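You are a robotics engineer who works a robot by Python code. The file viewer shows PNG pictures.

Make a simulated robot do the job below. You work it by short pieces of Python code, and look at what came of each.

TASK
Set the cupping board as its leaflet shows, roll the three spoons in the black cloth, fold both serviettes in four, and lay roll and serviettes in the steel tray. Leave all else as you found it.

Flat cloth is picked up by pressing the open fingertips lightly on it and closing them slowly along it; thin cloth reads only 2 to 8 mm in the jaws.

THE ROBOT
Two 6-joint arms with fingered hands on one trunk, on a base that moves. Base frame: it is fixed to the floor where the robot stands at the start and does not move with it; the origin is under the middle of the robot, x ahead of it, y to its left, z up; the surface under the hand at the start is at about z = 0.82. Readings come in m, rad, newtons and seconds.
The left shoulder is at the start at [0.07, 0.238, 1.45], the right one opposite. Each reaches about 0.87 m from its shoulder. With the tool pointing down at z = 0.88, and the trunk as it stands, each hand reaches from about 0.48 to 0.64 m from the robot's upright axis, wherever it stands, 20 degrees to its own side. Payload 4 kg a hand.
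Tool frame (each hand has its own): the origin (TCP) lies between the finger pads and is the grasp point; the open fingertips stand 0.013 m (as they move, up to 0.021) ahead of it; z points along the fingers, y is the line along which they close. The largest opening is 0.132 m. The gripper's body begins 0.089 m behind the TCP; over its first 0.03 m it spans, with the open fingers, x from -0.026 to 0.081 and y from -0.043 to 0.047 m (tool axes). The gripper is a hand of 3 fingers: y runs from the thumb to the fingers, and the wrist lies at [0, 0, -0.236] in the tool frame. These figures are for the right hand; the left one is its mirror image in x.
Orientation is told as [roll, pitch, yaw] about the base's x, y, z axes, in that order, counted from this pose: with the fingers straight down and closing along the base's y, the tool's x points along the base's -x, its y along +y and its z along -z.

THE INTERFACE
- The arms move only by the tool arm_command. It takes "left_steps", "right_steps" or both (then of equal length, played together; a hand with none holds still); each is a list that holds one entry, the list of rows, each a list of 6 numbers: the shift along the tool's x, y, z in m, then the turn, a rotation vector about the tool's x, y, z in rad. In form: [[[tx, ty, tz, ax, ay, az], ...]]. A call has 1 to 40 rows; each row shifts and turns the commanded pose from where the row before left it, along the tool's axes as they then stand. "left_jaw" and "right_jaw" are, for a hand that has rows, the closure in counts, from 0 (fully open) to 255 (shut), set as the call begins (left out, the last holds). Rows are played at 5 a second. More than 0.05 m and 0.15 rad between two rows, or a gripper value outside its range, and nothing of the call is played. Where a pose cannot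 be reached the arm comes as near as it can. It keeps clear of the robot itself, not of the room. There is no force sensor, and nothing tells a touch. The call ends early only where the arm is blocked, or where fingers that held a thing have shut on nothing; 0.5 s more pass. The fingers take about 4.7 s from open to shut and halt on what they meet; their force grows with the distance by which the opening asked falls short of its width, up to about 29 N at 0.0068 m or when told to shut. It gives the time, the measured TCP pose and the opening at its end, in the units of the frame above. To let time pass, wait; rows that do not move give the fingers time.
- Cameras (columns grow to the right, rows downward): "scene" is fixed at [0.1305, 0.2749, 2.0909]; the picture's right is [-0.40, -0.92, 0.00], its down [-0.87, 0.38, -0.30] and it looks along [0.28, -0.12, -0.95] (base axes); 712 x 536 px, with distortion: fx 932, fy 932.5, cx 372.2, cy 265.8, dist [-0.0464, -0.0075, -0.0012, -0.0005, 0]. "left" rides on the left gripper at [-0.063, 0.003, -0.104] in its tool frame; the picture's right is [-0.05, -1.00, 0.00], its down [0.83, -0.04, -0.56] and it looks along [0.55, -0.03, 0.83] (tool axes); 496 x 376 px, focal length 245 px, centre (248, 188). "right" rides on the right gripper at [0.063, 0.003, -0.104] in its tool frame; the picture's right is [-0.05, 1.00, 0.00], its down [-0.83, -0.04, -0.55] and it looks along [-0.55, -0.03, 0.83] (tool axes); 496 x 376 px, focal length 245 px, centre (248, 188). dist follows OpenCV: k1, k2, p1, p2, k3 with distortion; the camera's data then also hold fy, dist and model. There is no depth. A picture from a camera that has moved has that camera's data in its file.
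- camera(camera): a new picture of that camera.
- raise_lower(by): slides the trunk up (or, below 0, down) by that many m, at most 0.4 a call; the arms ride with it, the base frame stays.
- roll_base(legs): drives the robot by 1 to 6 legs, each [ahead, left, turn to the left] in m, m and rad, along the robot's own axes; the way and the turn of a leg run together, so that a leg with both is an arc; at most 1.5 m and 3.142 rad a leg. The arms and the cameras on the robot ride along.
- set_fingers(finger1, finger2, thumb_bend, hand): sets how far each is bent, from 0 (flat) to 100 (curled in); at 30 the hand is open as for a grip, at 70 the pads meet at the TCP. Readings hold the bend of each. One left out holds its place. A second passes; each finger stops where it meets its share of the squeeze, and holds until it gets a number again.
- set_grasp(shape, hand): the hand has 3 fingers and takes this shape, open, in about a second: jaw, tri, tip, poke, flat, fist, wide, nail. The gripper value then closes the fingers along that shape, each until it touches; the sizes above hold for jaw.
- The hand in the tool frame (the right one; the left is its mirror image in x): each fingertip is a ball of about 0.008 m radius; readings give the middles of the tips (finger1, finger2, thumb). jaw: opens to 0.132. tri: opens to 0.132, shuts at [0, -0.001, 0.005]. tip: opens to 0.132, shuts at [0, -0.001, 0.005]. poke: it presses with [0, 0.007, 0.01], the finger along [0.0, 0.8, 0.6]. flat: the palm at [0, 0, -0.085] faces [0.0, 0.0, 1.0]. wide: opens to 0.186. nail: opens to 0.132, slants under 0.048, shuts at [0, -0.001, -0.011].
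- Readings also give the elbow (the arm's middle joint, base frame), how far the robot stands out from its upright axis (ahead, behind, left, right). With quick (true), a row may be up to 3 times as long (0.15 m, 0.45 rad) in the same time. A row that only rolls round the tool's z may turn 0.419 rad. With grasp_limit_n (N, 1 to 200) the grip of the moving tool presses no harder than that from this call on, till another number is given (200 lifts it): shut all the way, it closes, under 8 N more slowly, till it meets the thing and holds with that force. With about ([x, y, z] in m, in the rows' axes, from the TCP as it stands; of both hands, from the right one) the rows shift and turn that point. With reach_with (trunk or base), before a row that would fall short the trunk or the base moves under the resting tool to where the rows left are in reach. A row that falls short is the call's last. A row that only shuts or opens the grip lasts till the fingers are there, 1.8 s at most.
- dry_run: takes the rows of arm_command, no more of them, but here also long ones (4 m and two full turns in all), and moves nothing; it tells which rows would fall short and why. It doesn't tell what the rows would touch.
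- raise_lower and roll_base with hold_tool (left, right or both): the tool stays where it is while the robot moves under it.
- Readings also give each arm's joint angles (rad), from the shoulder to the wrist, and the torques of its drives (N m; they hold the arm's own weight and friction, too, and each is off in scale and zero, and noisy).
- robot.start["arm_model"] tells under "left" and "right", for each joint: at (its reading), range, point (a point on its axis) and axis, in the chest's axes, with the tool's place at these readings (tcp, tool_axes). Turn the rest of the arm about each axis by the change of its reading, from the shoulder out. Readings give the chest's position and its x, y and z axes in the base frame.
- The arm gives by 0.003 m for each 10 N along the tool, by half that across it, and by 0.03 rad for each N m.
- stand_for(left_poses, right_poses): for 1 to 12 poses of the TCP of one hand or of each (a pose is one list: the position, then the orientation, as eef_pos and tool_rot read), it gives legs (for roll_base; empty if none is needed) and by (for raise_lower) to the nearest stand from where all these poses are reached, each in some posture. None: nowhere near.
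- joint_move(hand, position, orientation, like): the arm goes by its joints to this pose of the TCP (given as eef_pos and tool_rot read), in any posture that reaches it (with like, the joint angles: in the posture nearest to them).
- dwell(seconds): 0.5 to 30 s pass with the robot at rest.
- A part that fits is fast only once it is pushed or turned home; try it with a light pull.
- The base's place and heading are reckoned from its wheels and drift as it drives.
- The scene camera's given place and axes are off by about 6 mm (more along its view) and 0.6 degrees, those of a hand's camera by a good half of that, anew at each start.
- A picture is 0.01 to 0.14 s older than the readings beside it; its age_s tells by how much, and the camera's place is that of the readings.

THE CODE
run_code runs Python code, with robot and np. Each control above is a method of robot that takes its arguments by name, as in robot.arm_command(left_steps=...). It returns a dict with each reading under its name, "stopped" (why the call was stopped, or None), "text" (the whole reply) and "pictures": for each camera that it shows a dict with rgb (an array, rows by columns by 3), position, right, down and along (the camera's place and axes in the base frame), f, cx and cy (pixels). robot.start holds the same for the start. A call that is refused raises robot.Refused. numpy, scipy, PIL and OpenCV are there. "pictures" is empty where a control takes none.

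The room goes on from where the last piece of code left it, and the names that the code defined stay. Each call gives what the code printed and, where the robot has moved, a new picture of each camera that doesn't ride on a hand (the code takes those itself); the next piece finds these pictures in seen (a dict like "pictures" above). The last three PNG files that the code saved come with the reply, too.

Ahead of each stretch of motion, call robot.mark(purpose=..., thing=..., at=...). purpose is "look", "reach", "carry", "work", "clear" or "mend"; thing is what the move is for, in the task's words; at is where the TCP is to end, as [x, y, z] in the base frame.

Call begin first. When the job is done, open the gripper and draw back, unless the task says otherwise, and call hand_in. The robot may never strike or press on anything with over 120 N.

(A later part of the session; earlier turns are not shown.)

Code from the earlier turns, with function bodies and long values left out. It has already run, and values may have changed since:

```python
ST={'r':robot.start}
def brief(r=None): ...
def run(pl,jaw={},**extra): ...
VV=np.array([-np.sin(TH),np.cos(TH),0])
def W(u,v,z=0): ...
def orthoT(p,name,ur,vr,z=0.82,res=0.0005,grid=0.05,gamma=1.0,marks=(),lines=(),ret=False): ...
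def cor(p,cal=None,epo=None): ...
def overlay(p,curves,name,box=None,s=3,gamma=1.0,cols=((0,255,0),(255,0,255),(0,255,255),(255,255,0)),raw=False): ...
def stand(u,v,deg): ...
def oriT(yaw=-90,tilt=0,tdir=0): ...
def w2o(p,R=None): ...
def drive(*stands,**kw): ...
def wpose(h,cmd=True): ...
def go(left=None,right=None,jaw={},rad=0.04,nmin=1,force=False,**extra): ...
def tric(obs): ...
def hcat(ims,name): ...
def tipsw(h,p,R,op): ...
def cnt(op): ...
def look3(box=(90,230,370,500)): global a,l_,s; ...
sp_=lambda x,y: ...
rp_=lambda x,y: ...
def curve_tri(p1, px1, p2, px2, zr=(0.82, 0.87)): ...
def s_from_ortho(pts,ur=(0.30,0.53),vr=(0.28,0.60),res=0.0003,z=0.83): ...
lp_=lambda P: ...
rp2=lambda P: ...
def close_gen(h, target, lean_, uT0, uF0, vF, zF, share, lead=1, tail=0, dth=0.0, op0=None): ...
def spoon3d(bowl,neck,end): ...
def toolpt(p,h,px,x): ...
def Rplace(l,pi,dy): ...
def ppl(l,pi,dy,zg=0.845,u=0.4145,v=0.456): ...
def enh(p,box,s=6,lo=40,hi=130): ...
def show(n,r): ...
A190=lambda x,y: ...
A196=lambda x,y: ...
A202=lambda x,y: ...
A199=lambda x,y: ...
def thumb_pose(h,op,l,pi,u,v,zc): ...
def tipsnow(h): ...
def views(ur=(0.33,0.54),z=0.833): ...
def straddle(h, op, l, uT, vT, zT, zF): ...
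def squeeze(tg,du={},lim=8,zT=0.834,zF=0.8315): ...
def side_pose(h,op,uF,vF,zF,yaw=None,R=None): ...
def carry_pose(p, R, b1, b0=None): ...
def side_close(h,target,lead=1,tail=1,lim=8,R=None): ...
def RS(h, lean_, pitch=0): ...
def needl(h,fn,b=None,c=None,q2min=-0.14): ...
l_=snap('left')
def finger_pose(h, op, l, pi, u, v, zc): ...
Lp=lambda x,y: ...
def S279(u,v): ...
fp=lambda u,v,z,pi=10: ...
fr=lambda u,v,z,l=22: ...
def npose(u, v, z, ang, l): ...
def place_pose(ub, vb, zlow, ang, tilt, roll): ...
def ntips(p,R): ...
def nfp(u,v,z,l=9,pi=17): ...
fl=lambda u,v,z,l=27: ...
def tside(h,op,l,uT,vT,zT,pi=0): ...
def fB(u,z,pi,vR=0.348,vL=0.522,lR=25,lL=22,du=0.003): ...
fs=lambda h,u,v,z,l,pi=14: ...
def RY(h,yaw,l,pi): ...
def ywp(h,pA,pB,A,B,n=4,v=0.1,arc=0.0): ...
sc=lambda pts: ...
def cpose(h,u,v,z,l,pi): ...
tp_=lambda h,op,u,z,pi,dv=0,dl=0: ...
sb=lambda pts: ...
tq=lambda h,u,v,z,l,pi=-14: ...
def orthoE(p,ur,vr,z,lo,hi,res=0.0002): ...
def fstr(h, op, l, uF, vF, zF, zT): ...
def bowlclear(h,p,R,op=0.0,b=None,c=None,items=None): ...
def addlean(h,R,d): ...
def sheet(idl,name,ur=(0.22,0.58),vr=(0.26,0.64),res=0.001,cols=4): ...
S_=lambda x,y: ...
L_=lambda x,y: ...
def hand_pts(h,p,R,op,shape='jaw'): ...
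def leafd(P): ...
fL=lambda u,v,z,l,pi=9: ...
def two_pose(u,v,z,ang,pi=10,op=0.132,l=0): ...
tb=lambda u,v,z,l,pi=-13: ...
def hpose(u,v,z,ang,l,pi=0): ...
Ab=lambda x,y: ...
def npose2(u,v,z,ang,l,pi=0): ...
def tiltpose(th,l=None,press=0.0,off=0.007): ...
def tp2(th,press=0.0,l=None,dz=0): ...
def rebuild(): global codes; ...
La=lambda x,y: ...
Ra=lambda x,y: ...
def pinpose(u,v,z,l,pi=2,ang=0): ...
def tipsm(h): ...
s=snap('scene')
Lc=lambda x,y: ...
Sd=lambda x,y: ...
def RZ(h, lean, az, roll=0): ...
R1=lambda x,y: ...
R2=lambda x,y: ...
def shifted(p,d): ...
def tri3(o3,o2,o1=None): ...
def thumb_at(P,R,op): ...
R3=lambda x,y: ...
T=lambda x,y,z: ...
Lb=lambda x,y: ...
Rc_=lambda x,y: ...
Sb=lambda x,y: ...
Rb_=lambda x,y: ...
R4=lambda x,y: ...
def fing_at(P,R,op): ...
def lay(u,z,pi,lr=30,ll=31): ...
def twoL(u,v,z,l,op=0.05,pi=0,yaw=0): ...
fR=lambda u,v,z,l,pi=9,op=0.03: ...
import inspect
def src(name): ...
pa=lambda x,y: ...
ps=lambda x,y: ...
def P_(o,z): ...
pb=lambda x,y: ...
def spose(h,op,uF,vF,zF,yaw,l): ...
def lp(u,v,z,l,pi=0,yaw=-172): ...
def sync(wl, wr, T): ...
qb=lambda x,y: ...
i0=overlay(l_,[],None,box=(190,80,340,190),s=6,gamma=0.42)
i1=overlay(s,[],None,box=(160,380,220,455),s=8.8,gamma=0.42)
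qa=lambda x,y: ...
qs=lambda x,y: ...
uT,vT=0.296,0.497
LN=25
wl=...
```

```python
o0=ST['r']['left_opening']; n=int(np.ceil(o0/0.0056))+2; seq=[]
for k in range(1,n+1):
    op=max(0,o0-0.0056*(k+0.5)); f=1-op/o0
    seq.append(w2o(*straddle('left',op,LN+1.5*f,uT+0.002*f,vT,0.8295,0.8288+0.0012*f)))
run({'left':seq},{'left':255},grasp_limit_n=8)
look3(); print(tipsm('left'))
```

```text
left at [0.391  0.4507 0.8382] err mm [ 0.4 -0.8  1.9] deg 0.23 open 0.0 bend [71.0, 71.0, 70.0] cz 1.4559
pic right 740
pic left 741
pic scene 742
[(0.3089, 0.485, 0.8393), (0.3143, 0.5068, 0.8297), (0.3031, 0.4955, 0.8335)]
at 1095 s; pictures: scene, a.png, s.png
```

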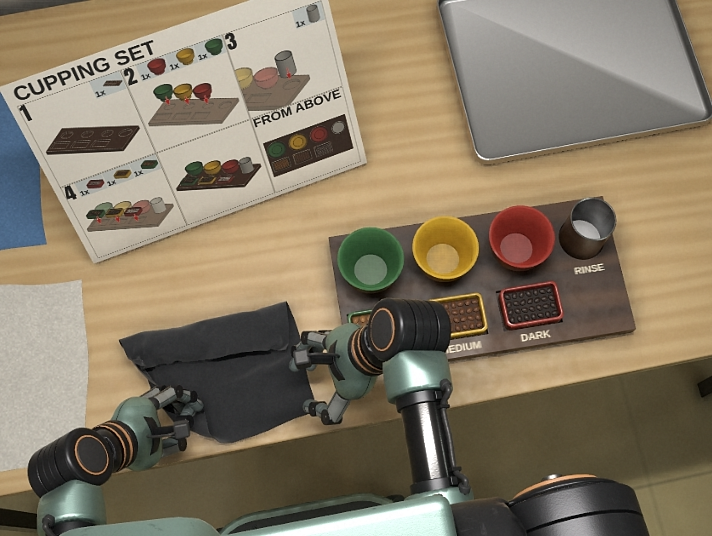

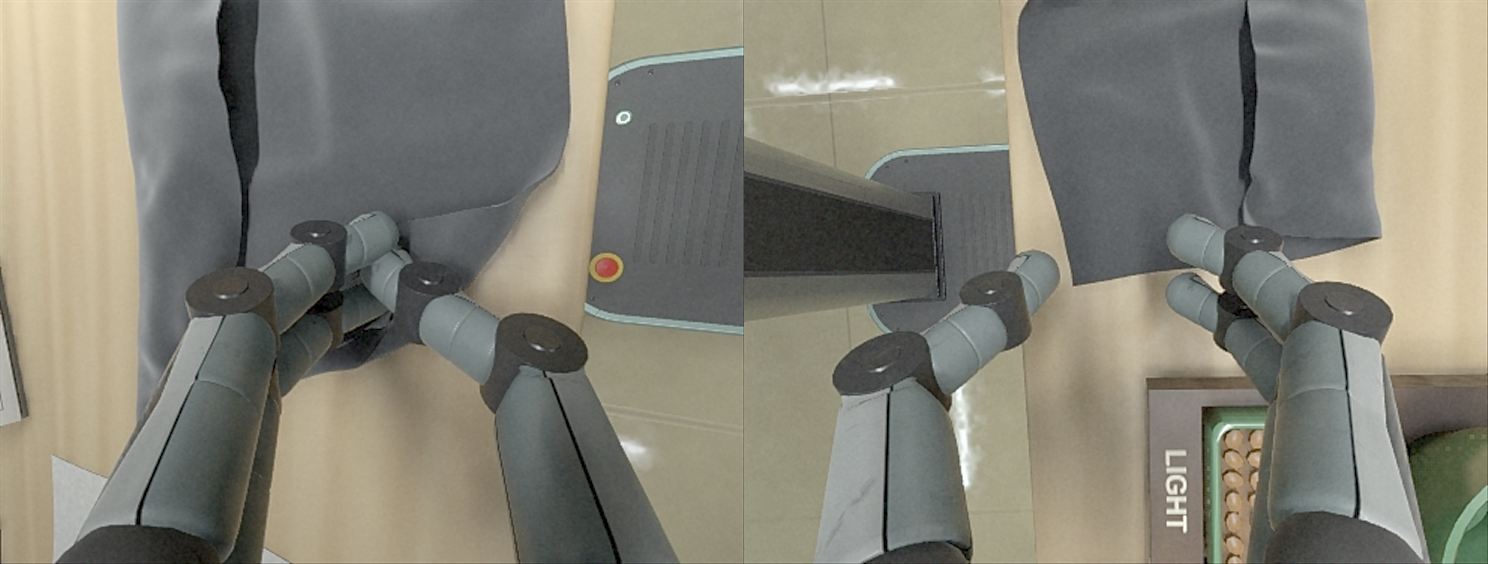

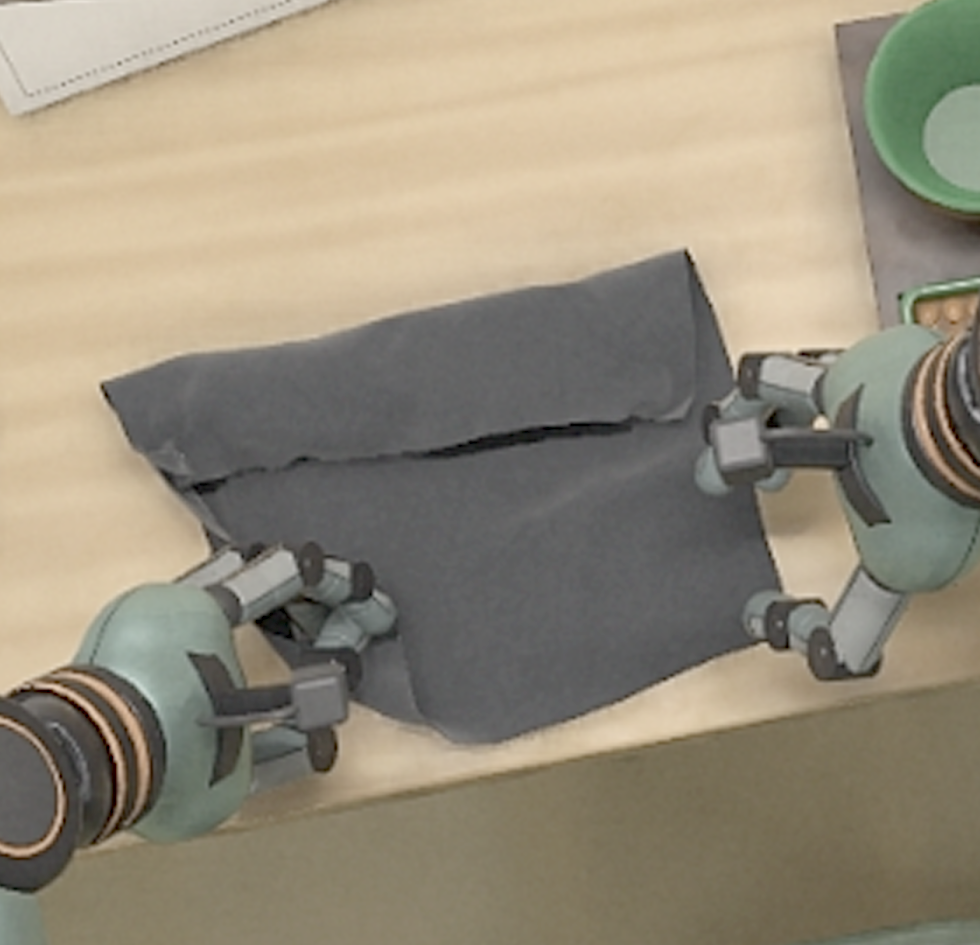

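```python
robot.mark(purpose='work',thing='black cloth, near-left corner',at=[float(x) for x in w2o(W(0.275,0.57,0.845))])
wl=[(*cpose('left',0.306,0.499,0.848,26.5,-15),0.03),(*cpose('left',0.300,0.515,0.860,26,-10),0.04)]
go(left=wl,rad=0.008)
look3(); print(tipsm('left'))
```

```text
left at [0.3882 0.4693 0.8644] err mm [ 0.2 -0.8  0.9] deg 0.18 open 0.0 bend [71.0, 72.0, 70.0] cz 1.4559
pic right 743
pic left 744
pic scene 745
[(0.3037, 0.5026, 0.8651), (0.3046, 0.5249, 0.8549), (0.296, 0.5147, 0.8607)]
at 1097 s; pictures: scene, a.png, s.png
```

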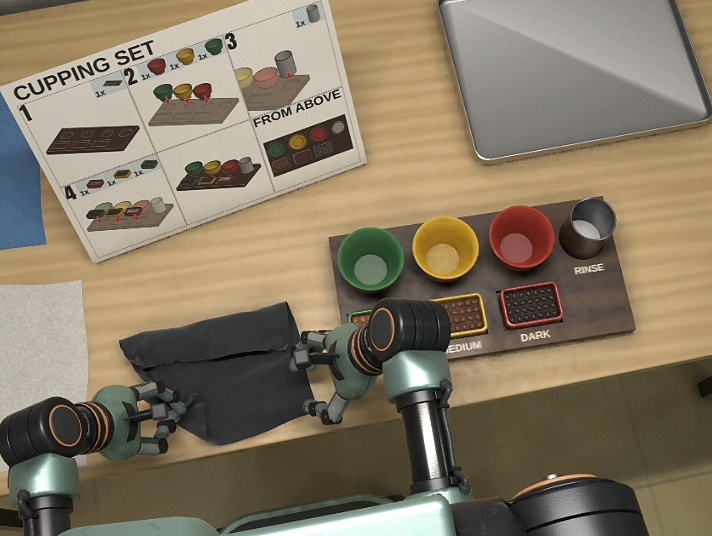

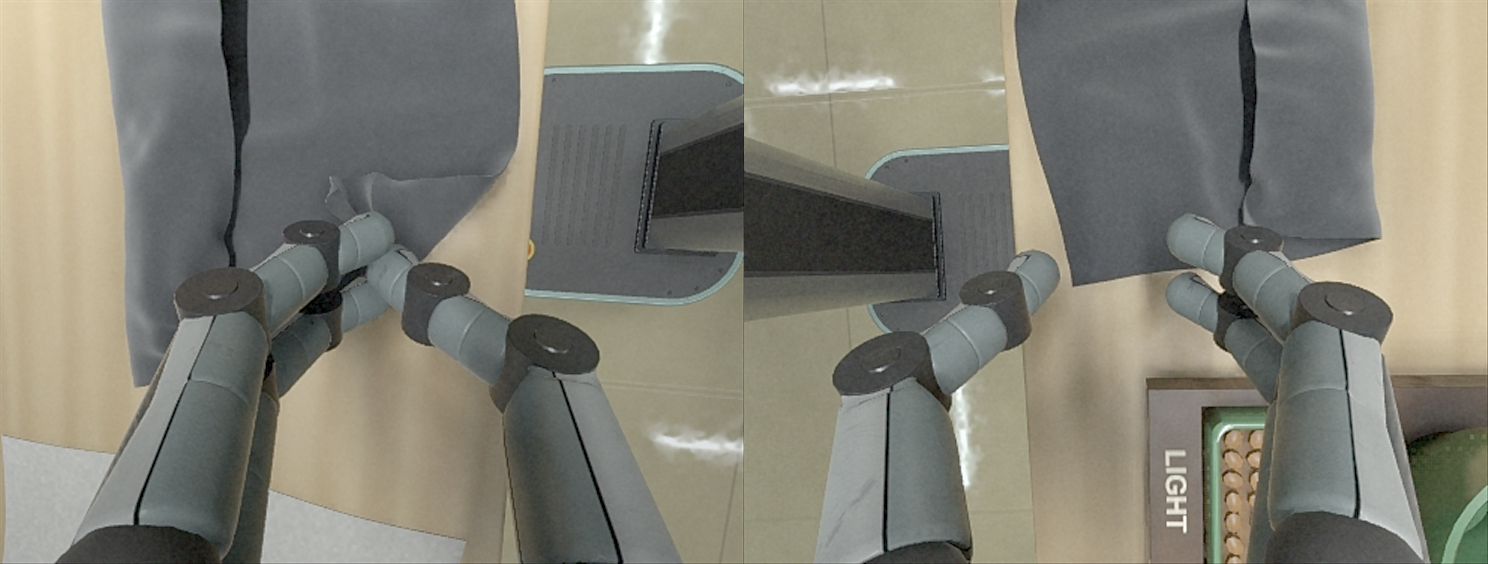

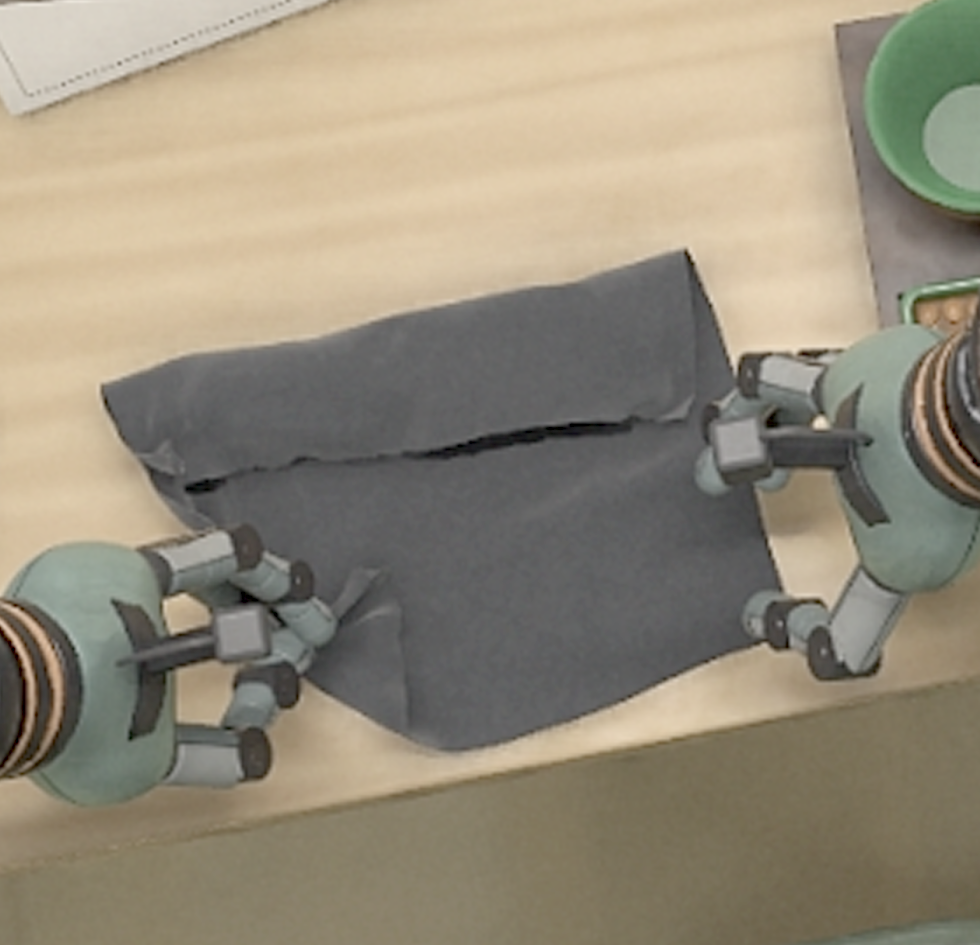

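```python
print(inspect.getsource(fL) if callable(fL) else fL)
l0=needl('left',lambda l:fL(0.337,0.470,0.829,l)); l1=needl('left',lambda l:fL(0.275,0.565,0.829,l)); print(l0,l1)
robot.mark(purpose='mend',thing='black cloth, near-left corner (roll it open)',at=[float(x) for x in w2o(fL(0.275,0.565,0.829,25)[0])])
wl=[(*fL(0.335,0.480,0.862,l0+2),0.05),(*fL(0.339,0.470,0.842,l0+2),0.04)]
go(left=wl,jaw={'left':cnt(0.04)},rad=0.008,nmin=9)
look3(); print(tipsm('left')); orthoT(cor(l_),'b.png',(0.24,0.40),(0.42,0.60),z=0.828,res=0.00018,grid=0.01,gamma=0.42)
```

```text
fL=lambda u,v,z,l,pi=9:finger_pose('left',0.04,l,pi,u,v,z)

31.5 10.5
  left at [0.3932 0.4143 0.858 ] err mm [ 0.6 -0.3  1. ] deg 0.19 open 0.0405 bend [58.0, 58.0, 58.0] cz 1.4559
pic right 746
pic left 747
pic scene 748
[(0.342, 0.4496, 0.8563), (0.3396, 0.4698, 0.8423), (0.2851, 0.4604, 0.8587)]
at 1099 s; pictures: scene, a.png, s.png, b.png
```

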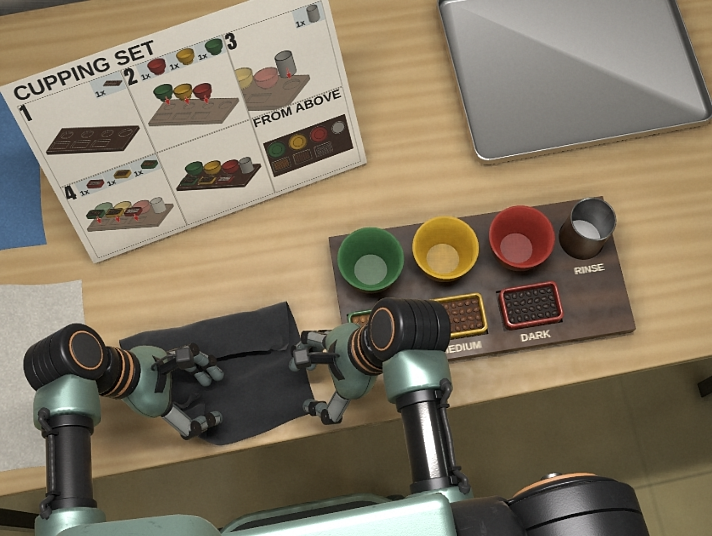

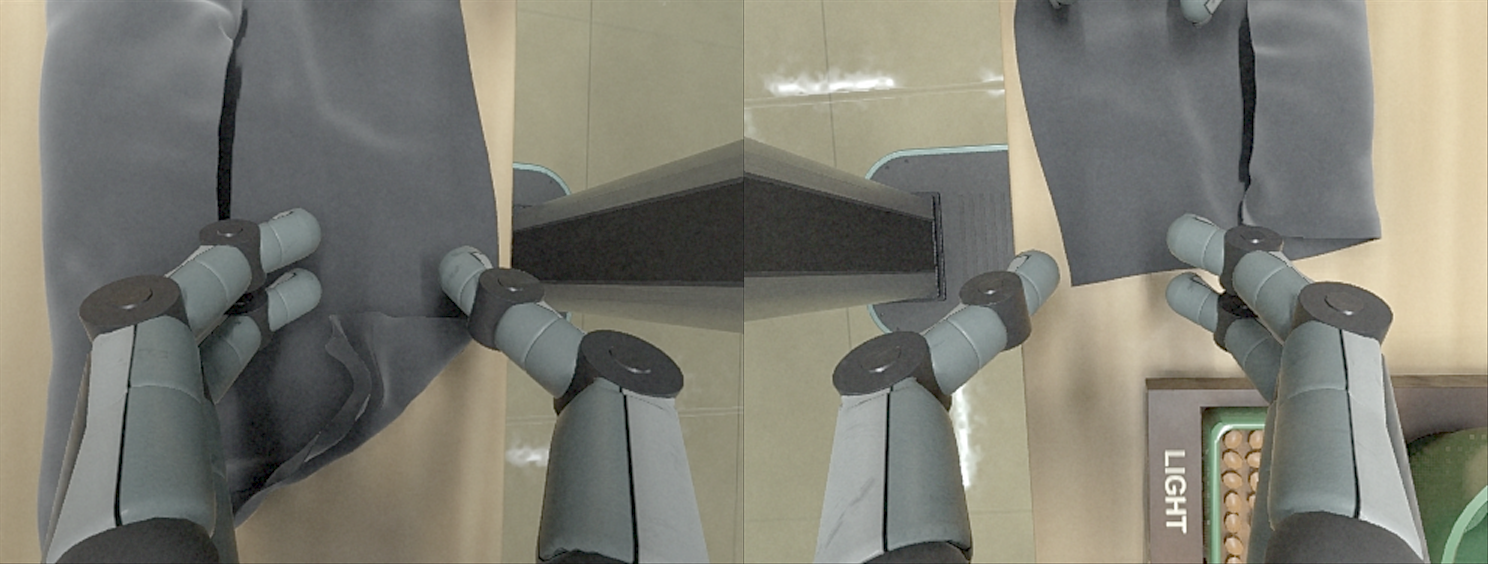

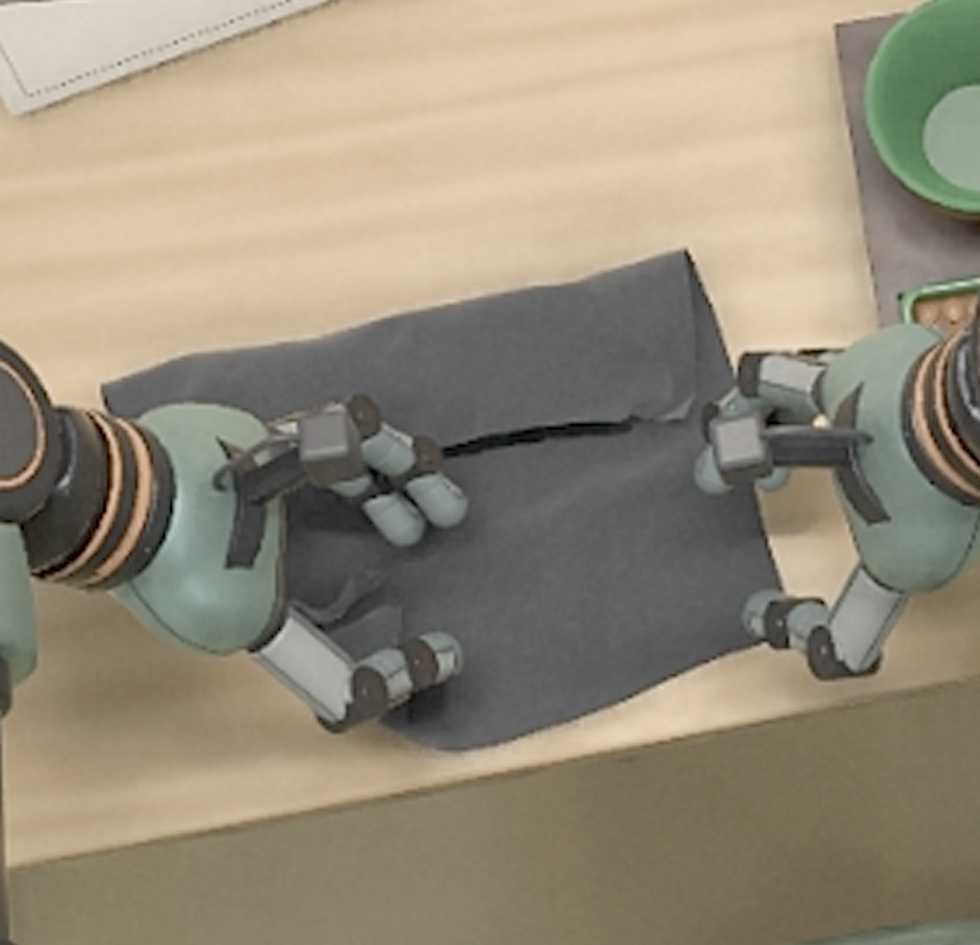

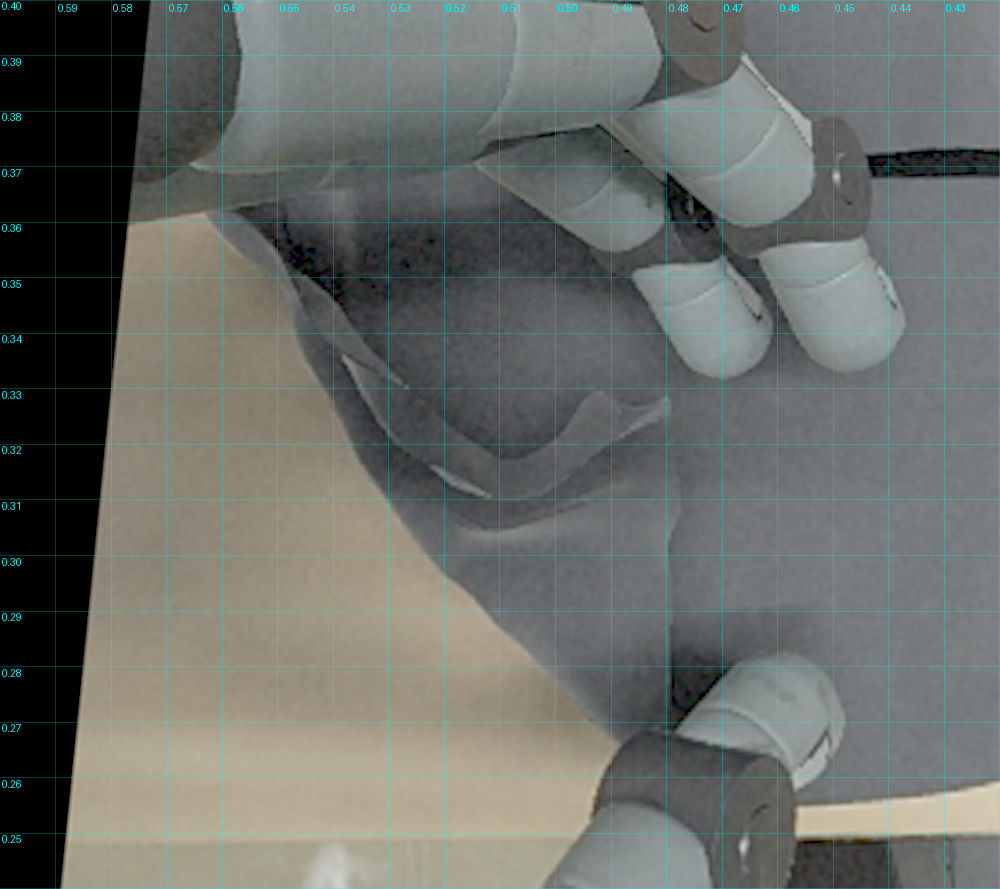

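```python
wl=[(*fL(0.327,0.464,0.834,35),0.03),(*fL(0.324,0.467,0.8286,35),0.02),(*fL(0.303,0.505,0.8286,29),0.025)]
go(left=wl,rad=0.004)
look3(); print(tipsm('left')); orthoT(cor(l_),'b.png',(0.24,0.40),(0.42,0.60),z=0.828,res=0.00018,grid=0.01,gamma=0.42)
```

```text
left at [0.3625 0.4541 0.8441] err mm [-0.1 -0.1  1.1] deg 0.15 open 0.0407 bend [58.0, 59.0, 58.0] cz 1.4559
pic right 749
pic left 750
pic scene 751
[(0.3051, 0.4837, 0.8413), (0.3024, 0.5046, 0.8307), (0.2483, 0.4949, 0.8446)]
at 1102 s; pictures: scene, a.png, s.png, b.png
```

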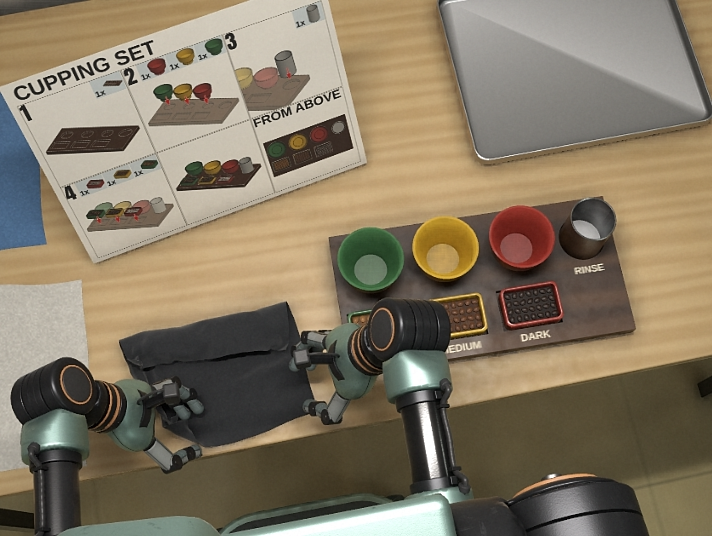

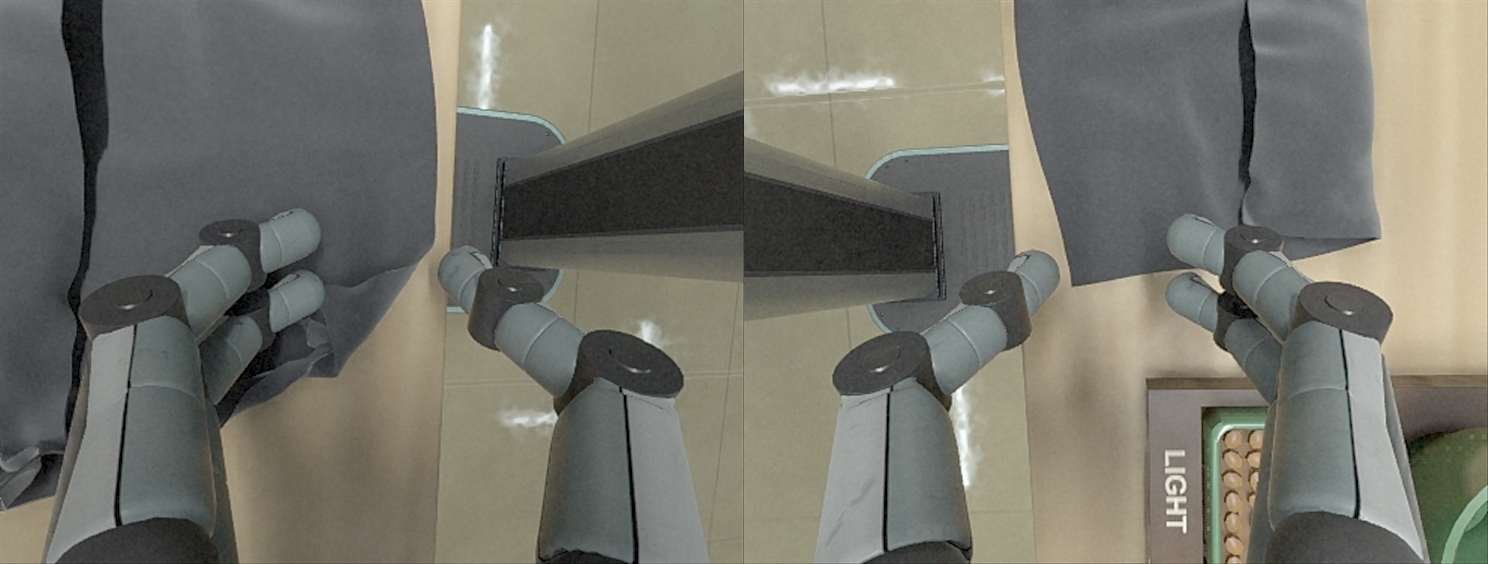

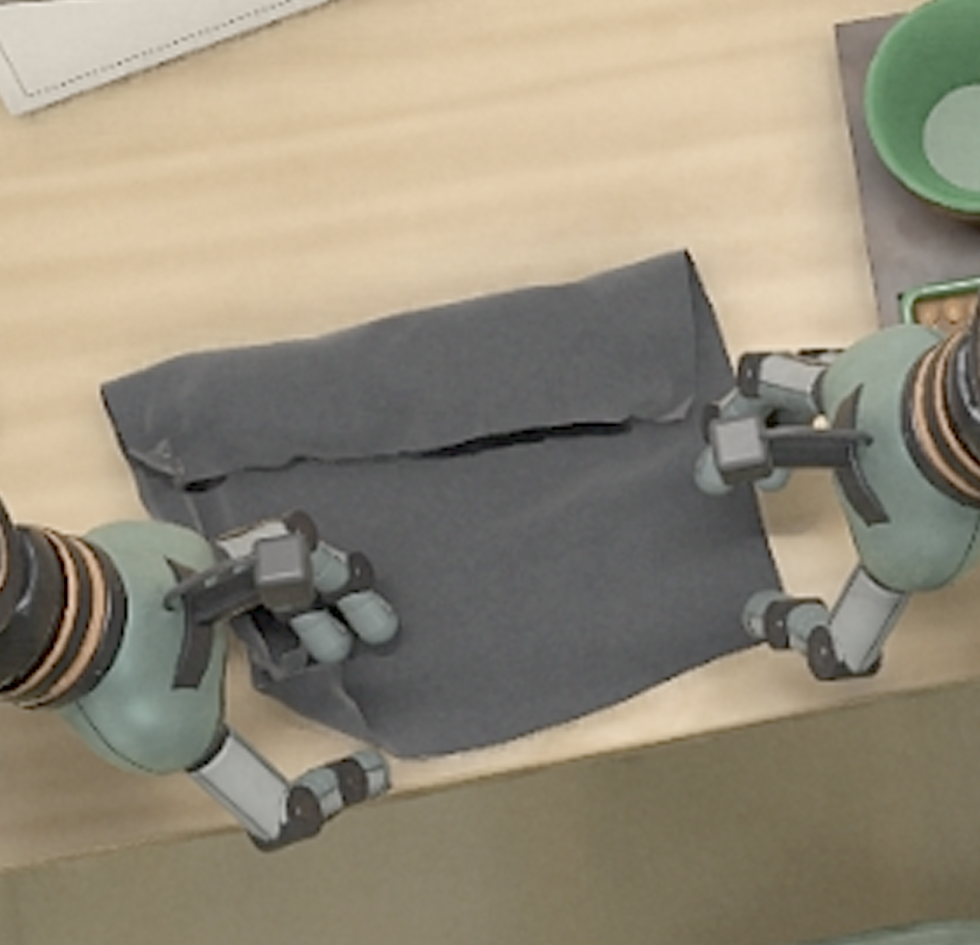

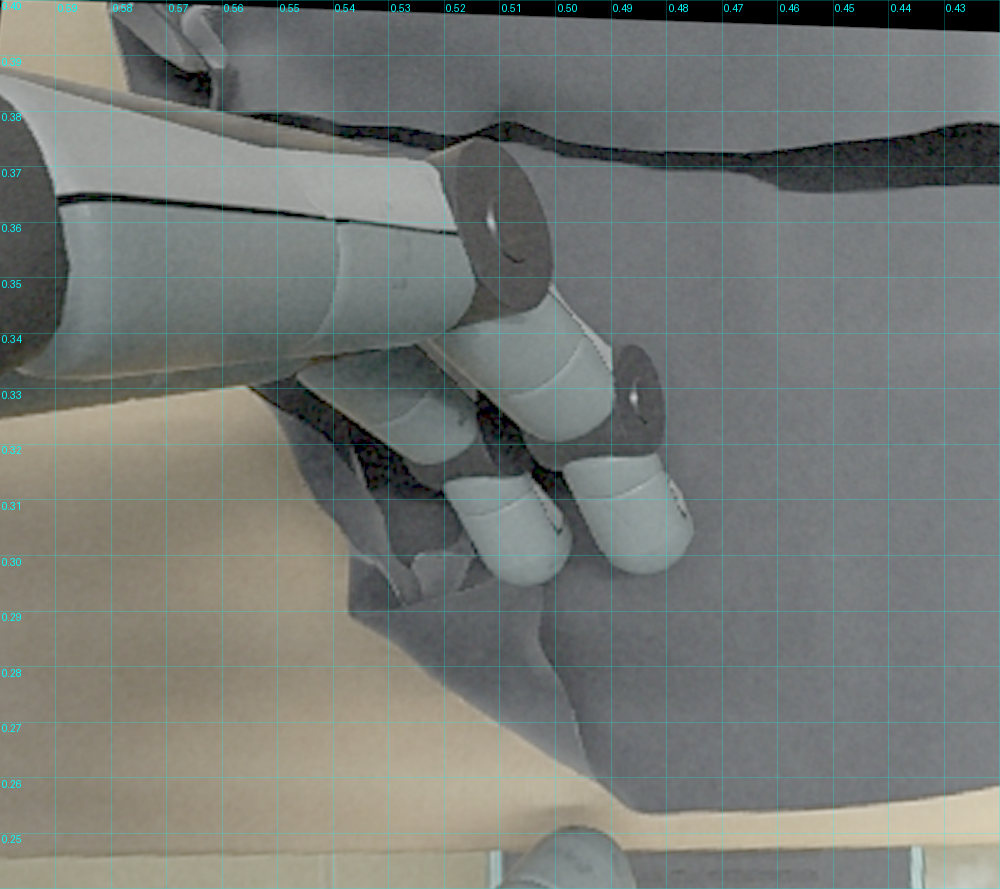

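```python
wl=[(*fL(0.279,0.556,0.8286,22),0.025)]
go(left=wl,rad=0.004)
look3(); print(tipsm('left')); orthoT(cor(l_),'b.png',(0.24,0.40),(0.44,0.62),z=0.828,res=0.00018,grid=0.01,gamma=0.42)
```

```text
left at [0.3475 0.5062 0.8439] err mm [ 0.6 -1.1  1.9] deg 0.16 open 0.0407 bend [58.0, 58.0, 58.0] cz 1.4559
pic right 752
pic left 753
pic scene 754
[(0.2815, 0.5325, 0.8396), (0.2801, 0.5546, 0.8305), (0.2249, 0.5444, 0.8442)]
at 1105 s; pictures: scene, a.png, s.png, b.png
```

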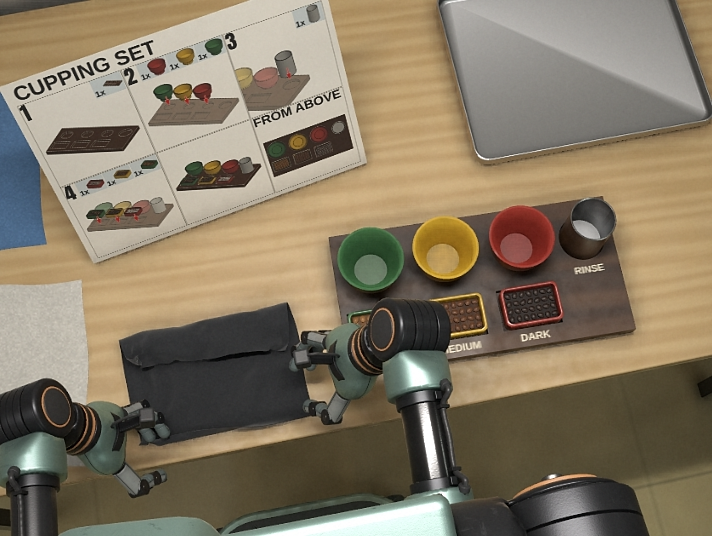

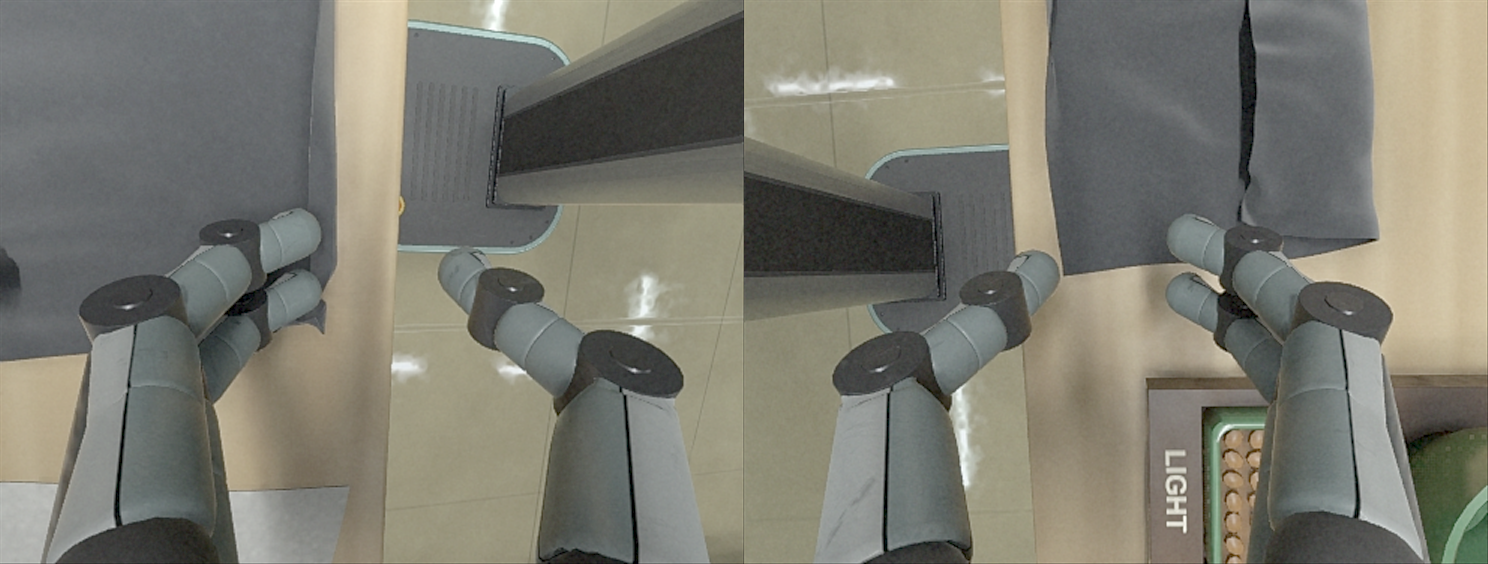

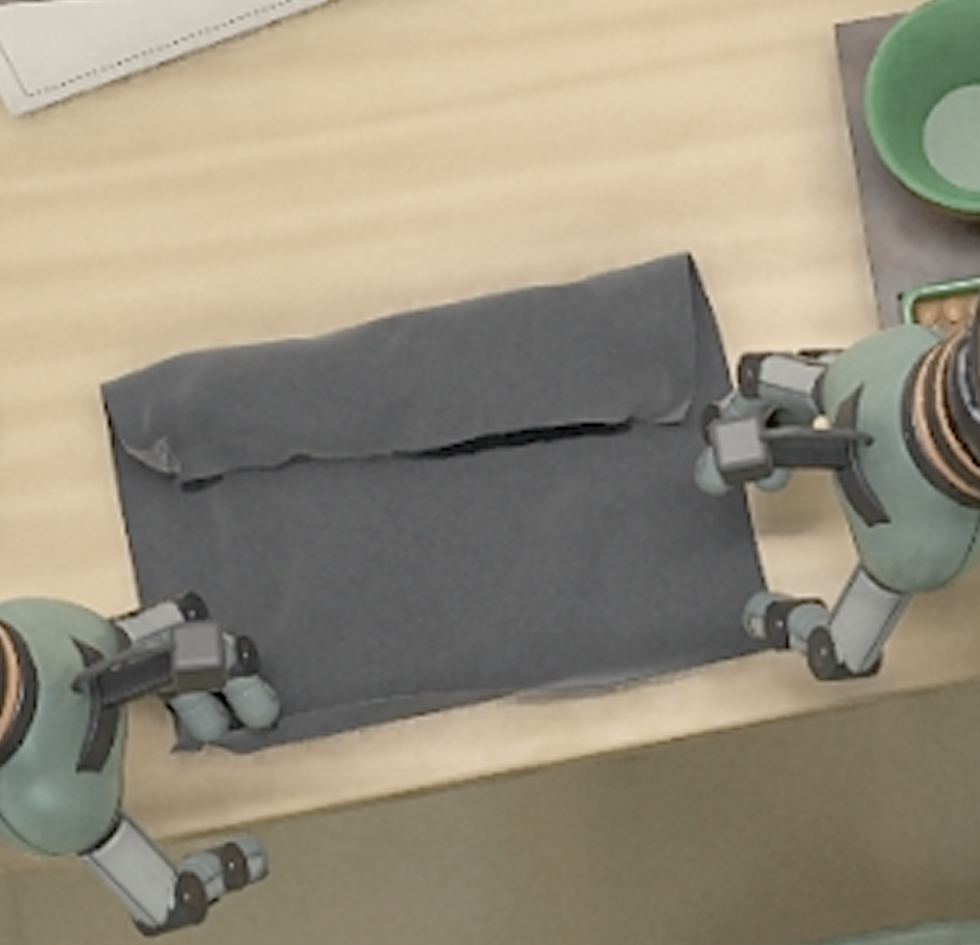

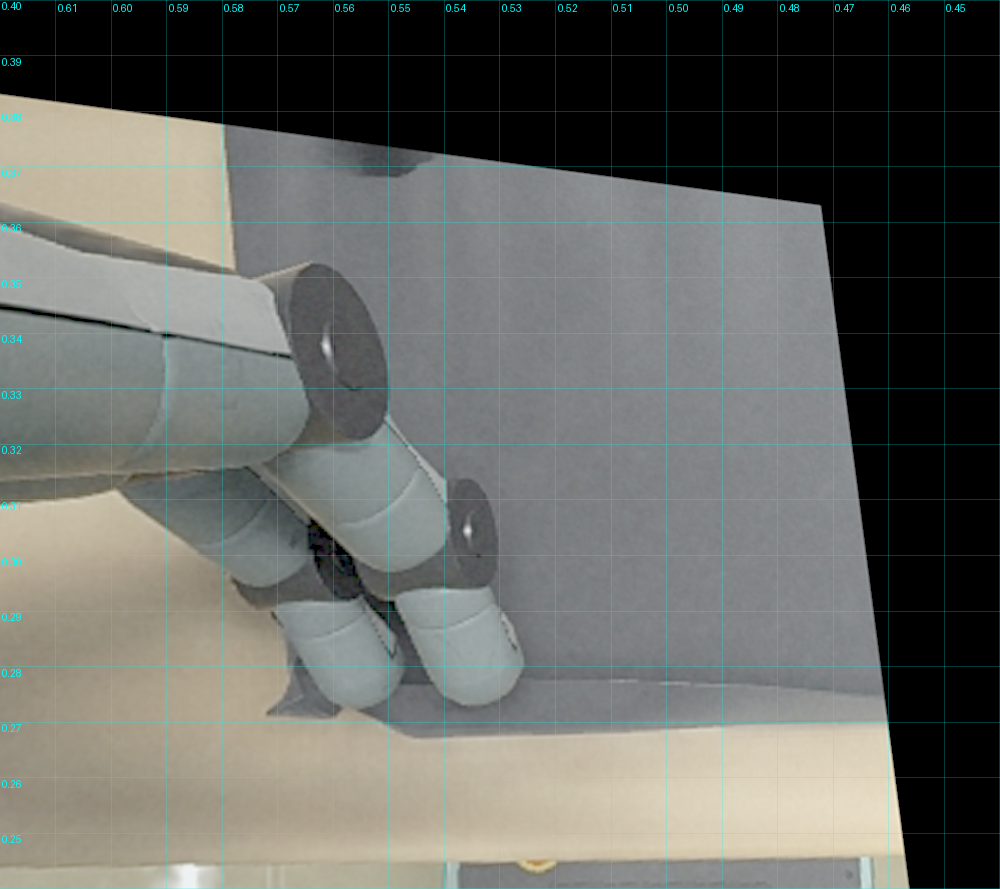

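```python
def upose(h,op,uF,vF,zF,yaw=-90,l=0):
    sg=1 if h=='right' else -1
    return side_pose(h,op,uF,vF,zF,R=oriT(yaw,l,90*sg))
for bu in (-0.03,-0.08,-0.12):
    print(bu,'L',[(bv,needl('left',lambda l:upose('left',0.03,0.303,0.553,0.8205,-90,l),b=stand(bu,bv,0),q2min=-0.15)) for bv in (0.35,0.36,0.37,0.38,0.39,0.40)])
    print(bu,'R',[(bv,needl('right',lambda l:upose('right',0.03,0.305,0.355,0.8205,-90,l),b=stand(bu,bv,0),q2min=-0.15)) for bv in (0.51,0.52,0.53,0.54,0.55)])
orthoT(cor(s),'b.png',(0.24,0.46),(0.30,0.62),z=0.822,res=0.00025,grid=0.01,gamma=0.45)
```

```text
-0.03 L [(0.35, 0.0), (0.36, 0.5), (0.37, 2.5), (0.38, 5.0), (0.39, 7.5), (0.4, 9.5)]
-0.03 R [(0.51, 9.0), (0.52, 7.0), (0.53, 4.5), (0.54, 2.0), (0.55, 0.0)]
-0.08 L [(0.35, 0.0), (0.36, 0.0), (0.37, 1.0), (0.38, 3.5), (0.39, 6.0), (0.4, 8.0)]
-0.08 R [(0.51, 7.5), (0.52, 5.5), (0.53, 3.0), (0.54, 0.5), (0.55, 0.0)]
-0.12 L [(0.35, 0.0), (0.36, 0.0), (0.37, 0.0), (0.38, 2.0), (0.39, 4.5), (0.4, 7.0)]
-0.12 R [(0.51, 6.0), (0.52, 4.0), (0.53, 1.5), (0.54, 0.0), (0.55, 0.0)]
at 1105 s; pictures: b.png
```

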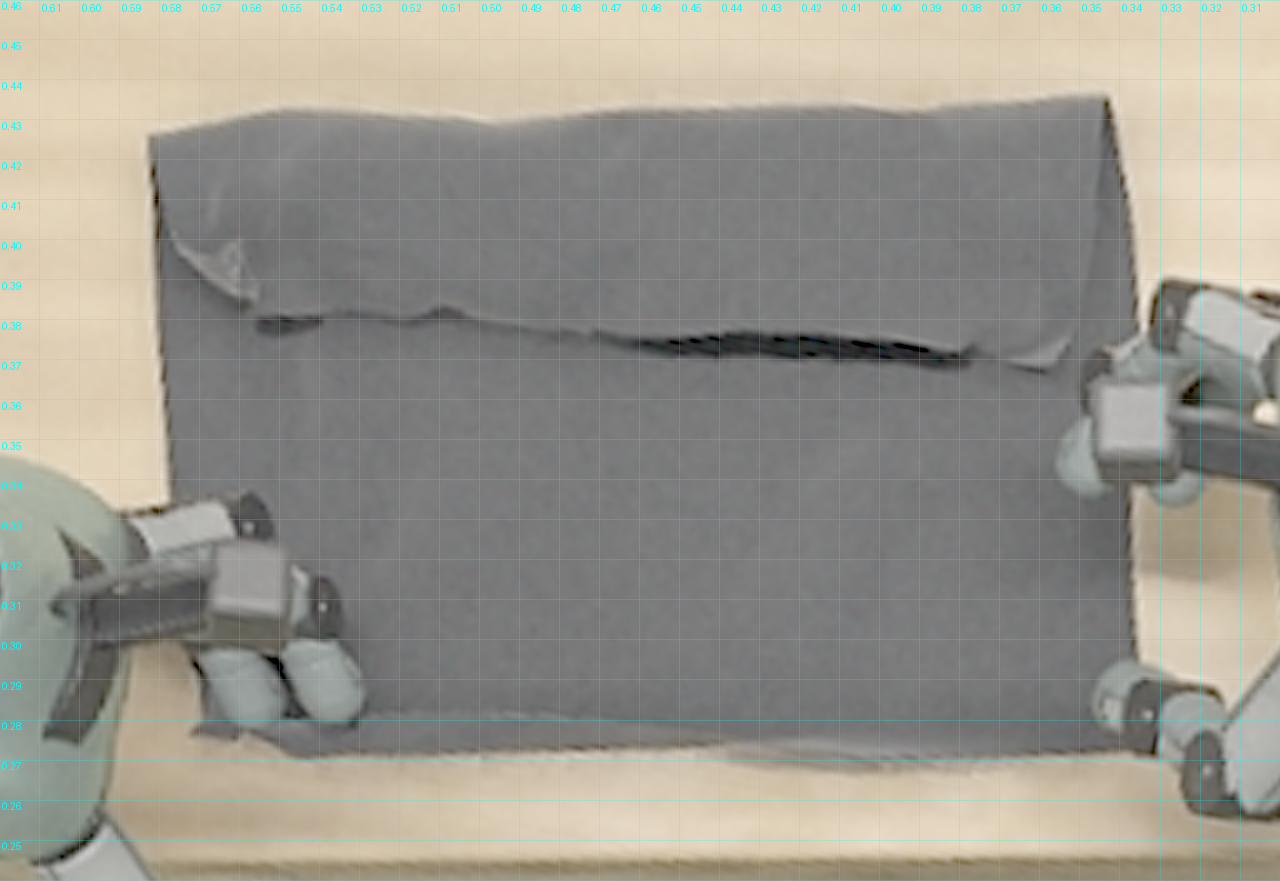

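```python
robot.mark(purpose='reach',thing='black cloth, near flap',at=[float(x) for x in w2o(upose('left',0.033,0.304,0.552,0.8205)[0])])
wl=[(*fL(0.281,0.555,0.845,20),0.05),(*upose('left',0.033,0.304,0.553,0.852,-90,11),0.06)]
go(left=wl,jaw={'left':cnt(0.033)},rad=0.008)
drive(stand(-0.03,0.355,0),hold_tool='both')
go(left=[(*upose('left',0.033,0.304,0.553,0.842,-90,0),0.03)])
look3(); print(tipsm('left')); orthoT(cor(l_),'b.png',(0.23,0.39),(0.46,0.62),z=0.822,res=0.00016,grid=0.01,gamma=0.42)
```

```text
left at [0.3739 0.5094 0.8656] err mm [-0.5 -0.6  0.7] deg 0.21 open 0.0334 bend [60.0, 60.0, 60.0] cz 1.4559
legs [[-0.001 -0.045 -0.001]] stopped None now [-0.032   0.3959] deg 0.0 ep 32 t 1107.3
left rows 4 err 0.0680 margins [0.83 0.   0.68 2.58 0.49 2.94] min elbow z 1.147 jump 0.12 q [-0.32 -0.18  0.    1.8  -0.28 -1.47 -0.07]
left hand would fall short: row 2, 3 (row 2: the arm would meet the robot's body; short by 0.003 m and 0.052 rad; no clear posture reaches the last pose from here; it does with the base -0.071 m ahead and -0.071 to the left; it does with the tool turned by [-0.209, -0.157, 0.0] rad about the base axes; with reach_with the robot looks for a place from which the rows are in reach)
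left fingertips at the last pose, as now bent (base frame): [[0.397, 0.493, 0.85], [0.401, 0.517, 0.85], [0.349, 0.513, 0.851]]
Traceback (most recent call last):
  File "code518", line 5, in <module>
    go(left=[(*upose('left',0.033,0.304,0.553,0.842,-90,0),0.03)])
    ~~^^^^^^^^^^^^^^^^^^^^^^^^^^^^^^^^^^^^^^^^^^^^^^^^^^^^^^^^^^^^
  File "code16", line 29, in go
    check(pl); print(r['text']); raise RuntimeError('not in reach')
                                 ^^^^^^^^^^^^^^^^^^^^^^^^^^^^^^^^^^
RuntimeError: not in reach
at 1107 s; pictures: scene
```

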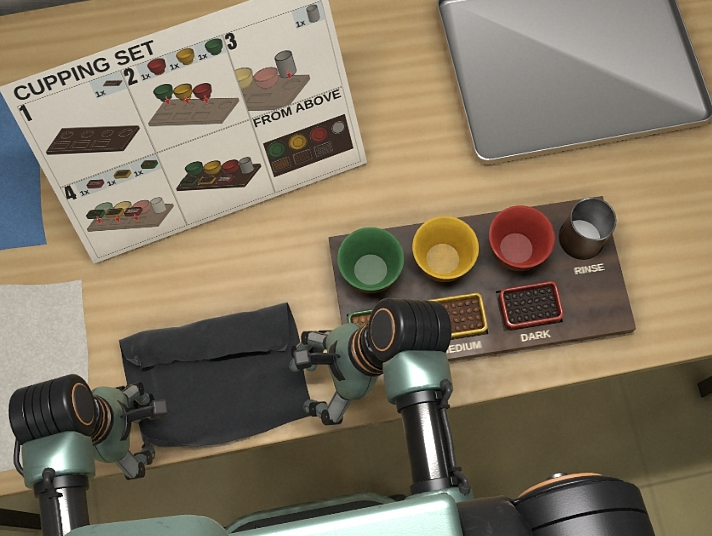

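```python
print(ST['r']['text'][:1500]); brief()
```

```text
clock: 1107.3
left_eef_pos: [0.3745, 0.5094, 0.8653]
left_tool_rot: [0.002, -0.192, -1.738]
left_opening: 0.0334
left_shape: jaw
left_bend: [60.0, 60.0, 60.0]
left_fingertips: [[-0.0121, 0.025, 0.0049], [0.0116, 0.0252, 0.0052], [0.0004, -0.0259, 0.0043]]
left_joint angles: [-0.323, -0.134, 0.0, 1.84, 0.063, -1.522, -0.052]
left_joint torques: [2.49, -2.89, -0.29, 6.09, 0.16, 0.21, 0.1]
left_elbow: [0.07, 0.596, 1.146]
right_eef_pos: [0.358, 0.2877, 0.8937]
right_tool_rot: [-0.002, 0.555, -1.737]
right_opening: 0.037
right_shape: jaw
right_bend: [59.0, 59.0, 59.0]
right_fingertips: [[0.012, 0.027, 0.0057], [-0.0116, 0.0272, 0.0047], [0.0002, -0.0284, 0.0046]]
right_joint angles: [-0.264, -0.171, 0.0, 1.777, 0.391, -1.536, -0.056]
right_joint torques: [4.49, -3.0, 0.11, 5.57, 0.41, -0.02, -0.01]
right_elbow: [0.028, 0.22, 1.144]
trunk travel left (down, up): [-0.902, 0.038]
robot x, y, heading: [0.0413, 0.405, -0.164]
stands out: [0.4, 0.27, 0.3, 0.3]
chest position: [0.0427, 0.4041, 1.4559]
chest axes: [[0.9872, -0.1592, -0.0009], [0.1592, 0.9872, -0.0007], [0.001, 0.0006, 1.0]]
cut short: leg 1
t 1107.3 stopped None base [0.0413, 0.405, -0.164] cz 1.4559 out [0.4, 0.27, 0.3, 0.3]
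  left [0.3745, 0.5094, 0.8653] [0.002, -0.192, -1.738] open 0.0334 bend [60.0, 60.0, 60.0] q [-0.323, -0.134, 0.0, 1.84, 0.063, -1.522, -0.052]
  right [0.358, 0.2877, 0.8937] [-0.002, 0.555, -1.737] open 0.037 bend [59.0, 59.0, 59.0] q [-0.264, -0.171, 0.0, 1.777, 0.391, -1.536, -0.056]
at 1107 s; pictures: none, as the robot has not moved
```

```python
pr,Rr=wpose('right'); print(bowlclear('right',pr-0.042*VV,Rr,0.037))
drive(stand(-0.032,0.355,0),hold_tool='left')
go(left=[(*upose('left',0.033,0.304,0.553,0.842,-90,0),0.03)])
look3(); print(tipsm('left')); orthoT(cor(l_),'b.png',(0.23,0.39),(0.46,0.62),z=0.822,res=0.00016,grid=0.01,gamma=0.42)
```

```text
(0.047, 'f1')
legs [[-0.    -0.041 -0.   ]] stopped None now [-0.0304  0.3555] deg 0.0 ep 33 t 1109.0
  left at [0.3741 0.5079 0.8557] err mm [-0.2 -1.2  0.7] deg 0.28 open 0.0334 bend [60.0, 60.0, 60.0] cz 1.4559
pic right 755
pic left 756
pic scene 757
[(0.3045, 0.5396, 0.8509), (0.3048, 0.5633, 0.8506), (0.2536, 0.5523, 0.8513)]
at 1110 s; pictures: scene, a.png, s.png, b.png
```

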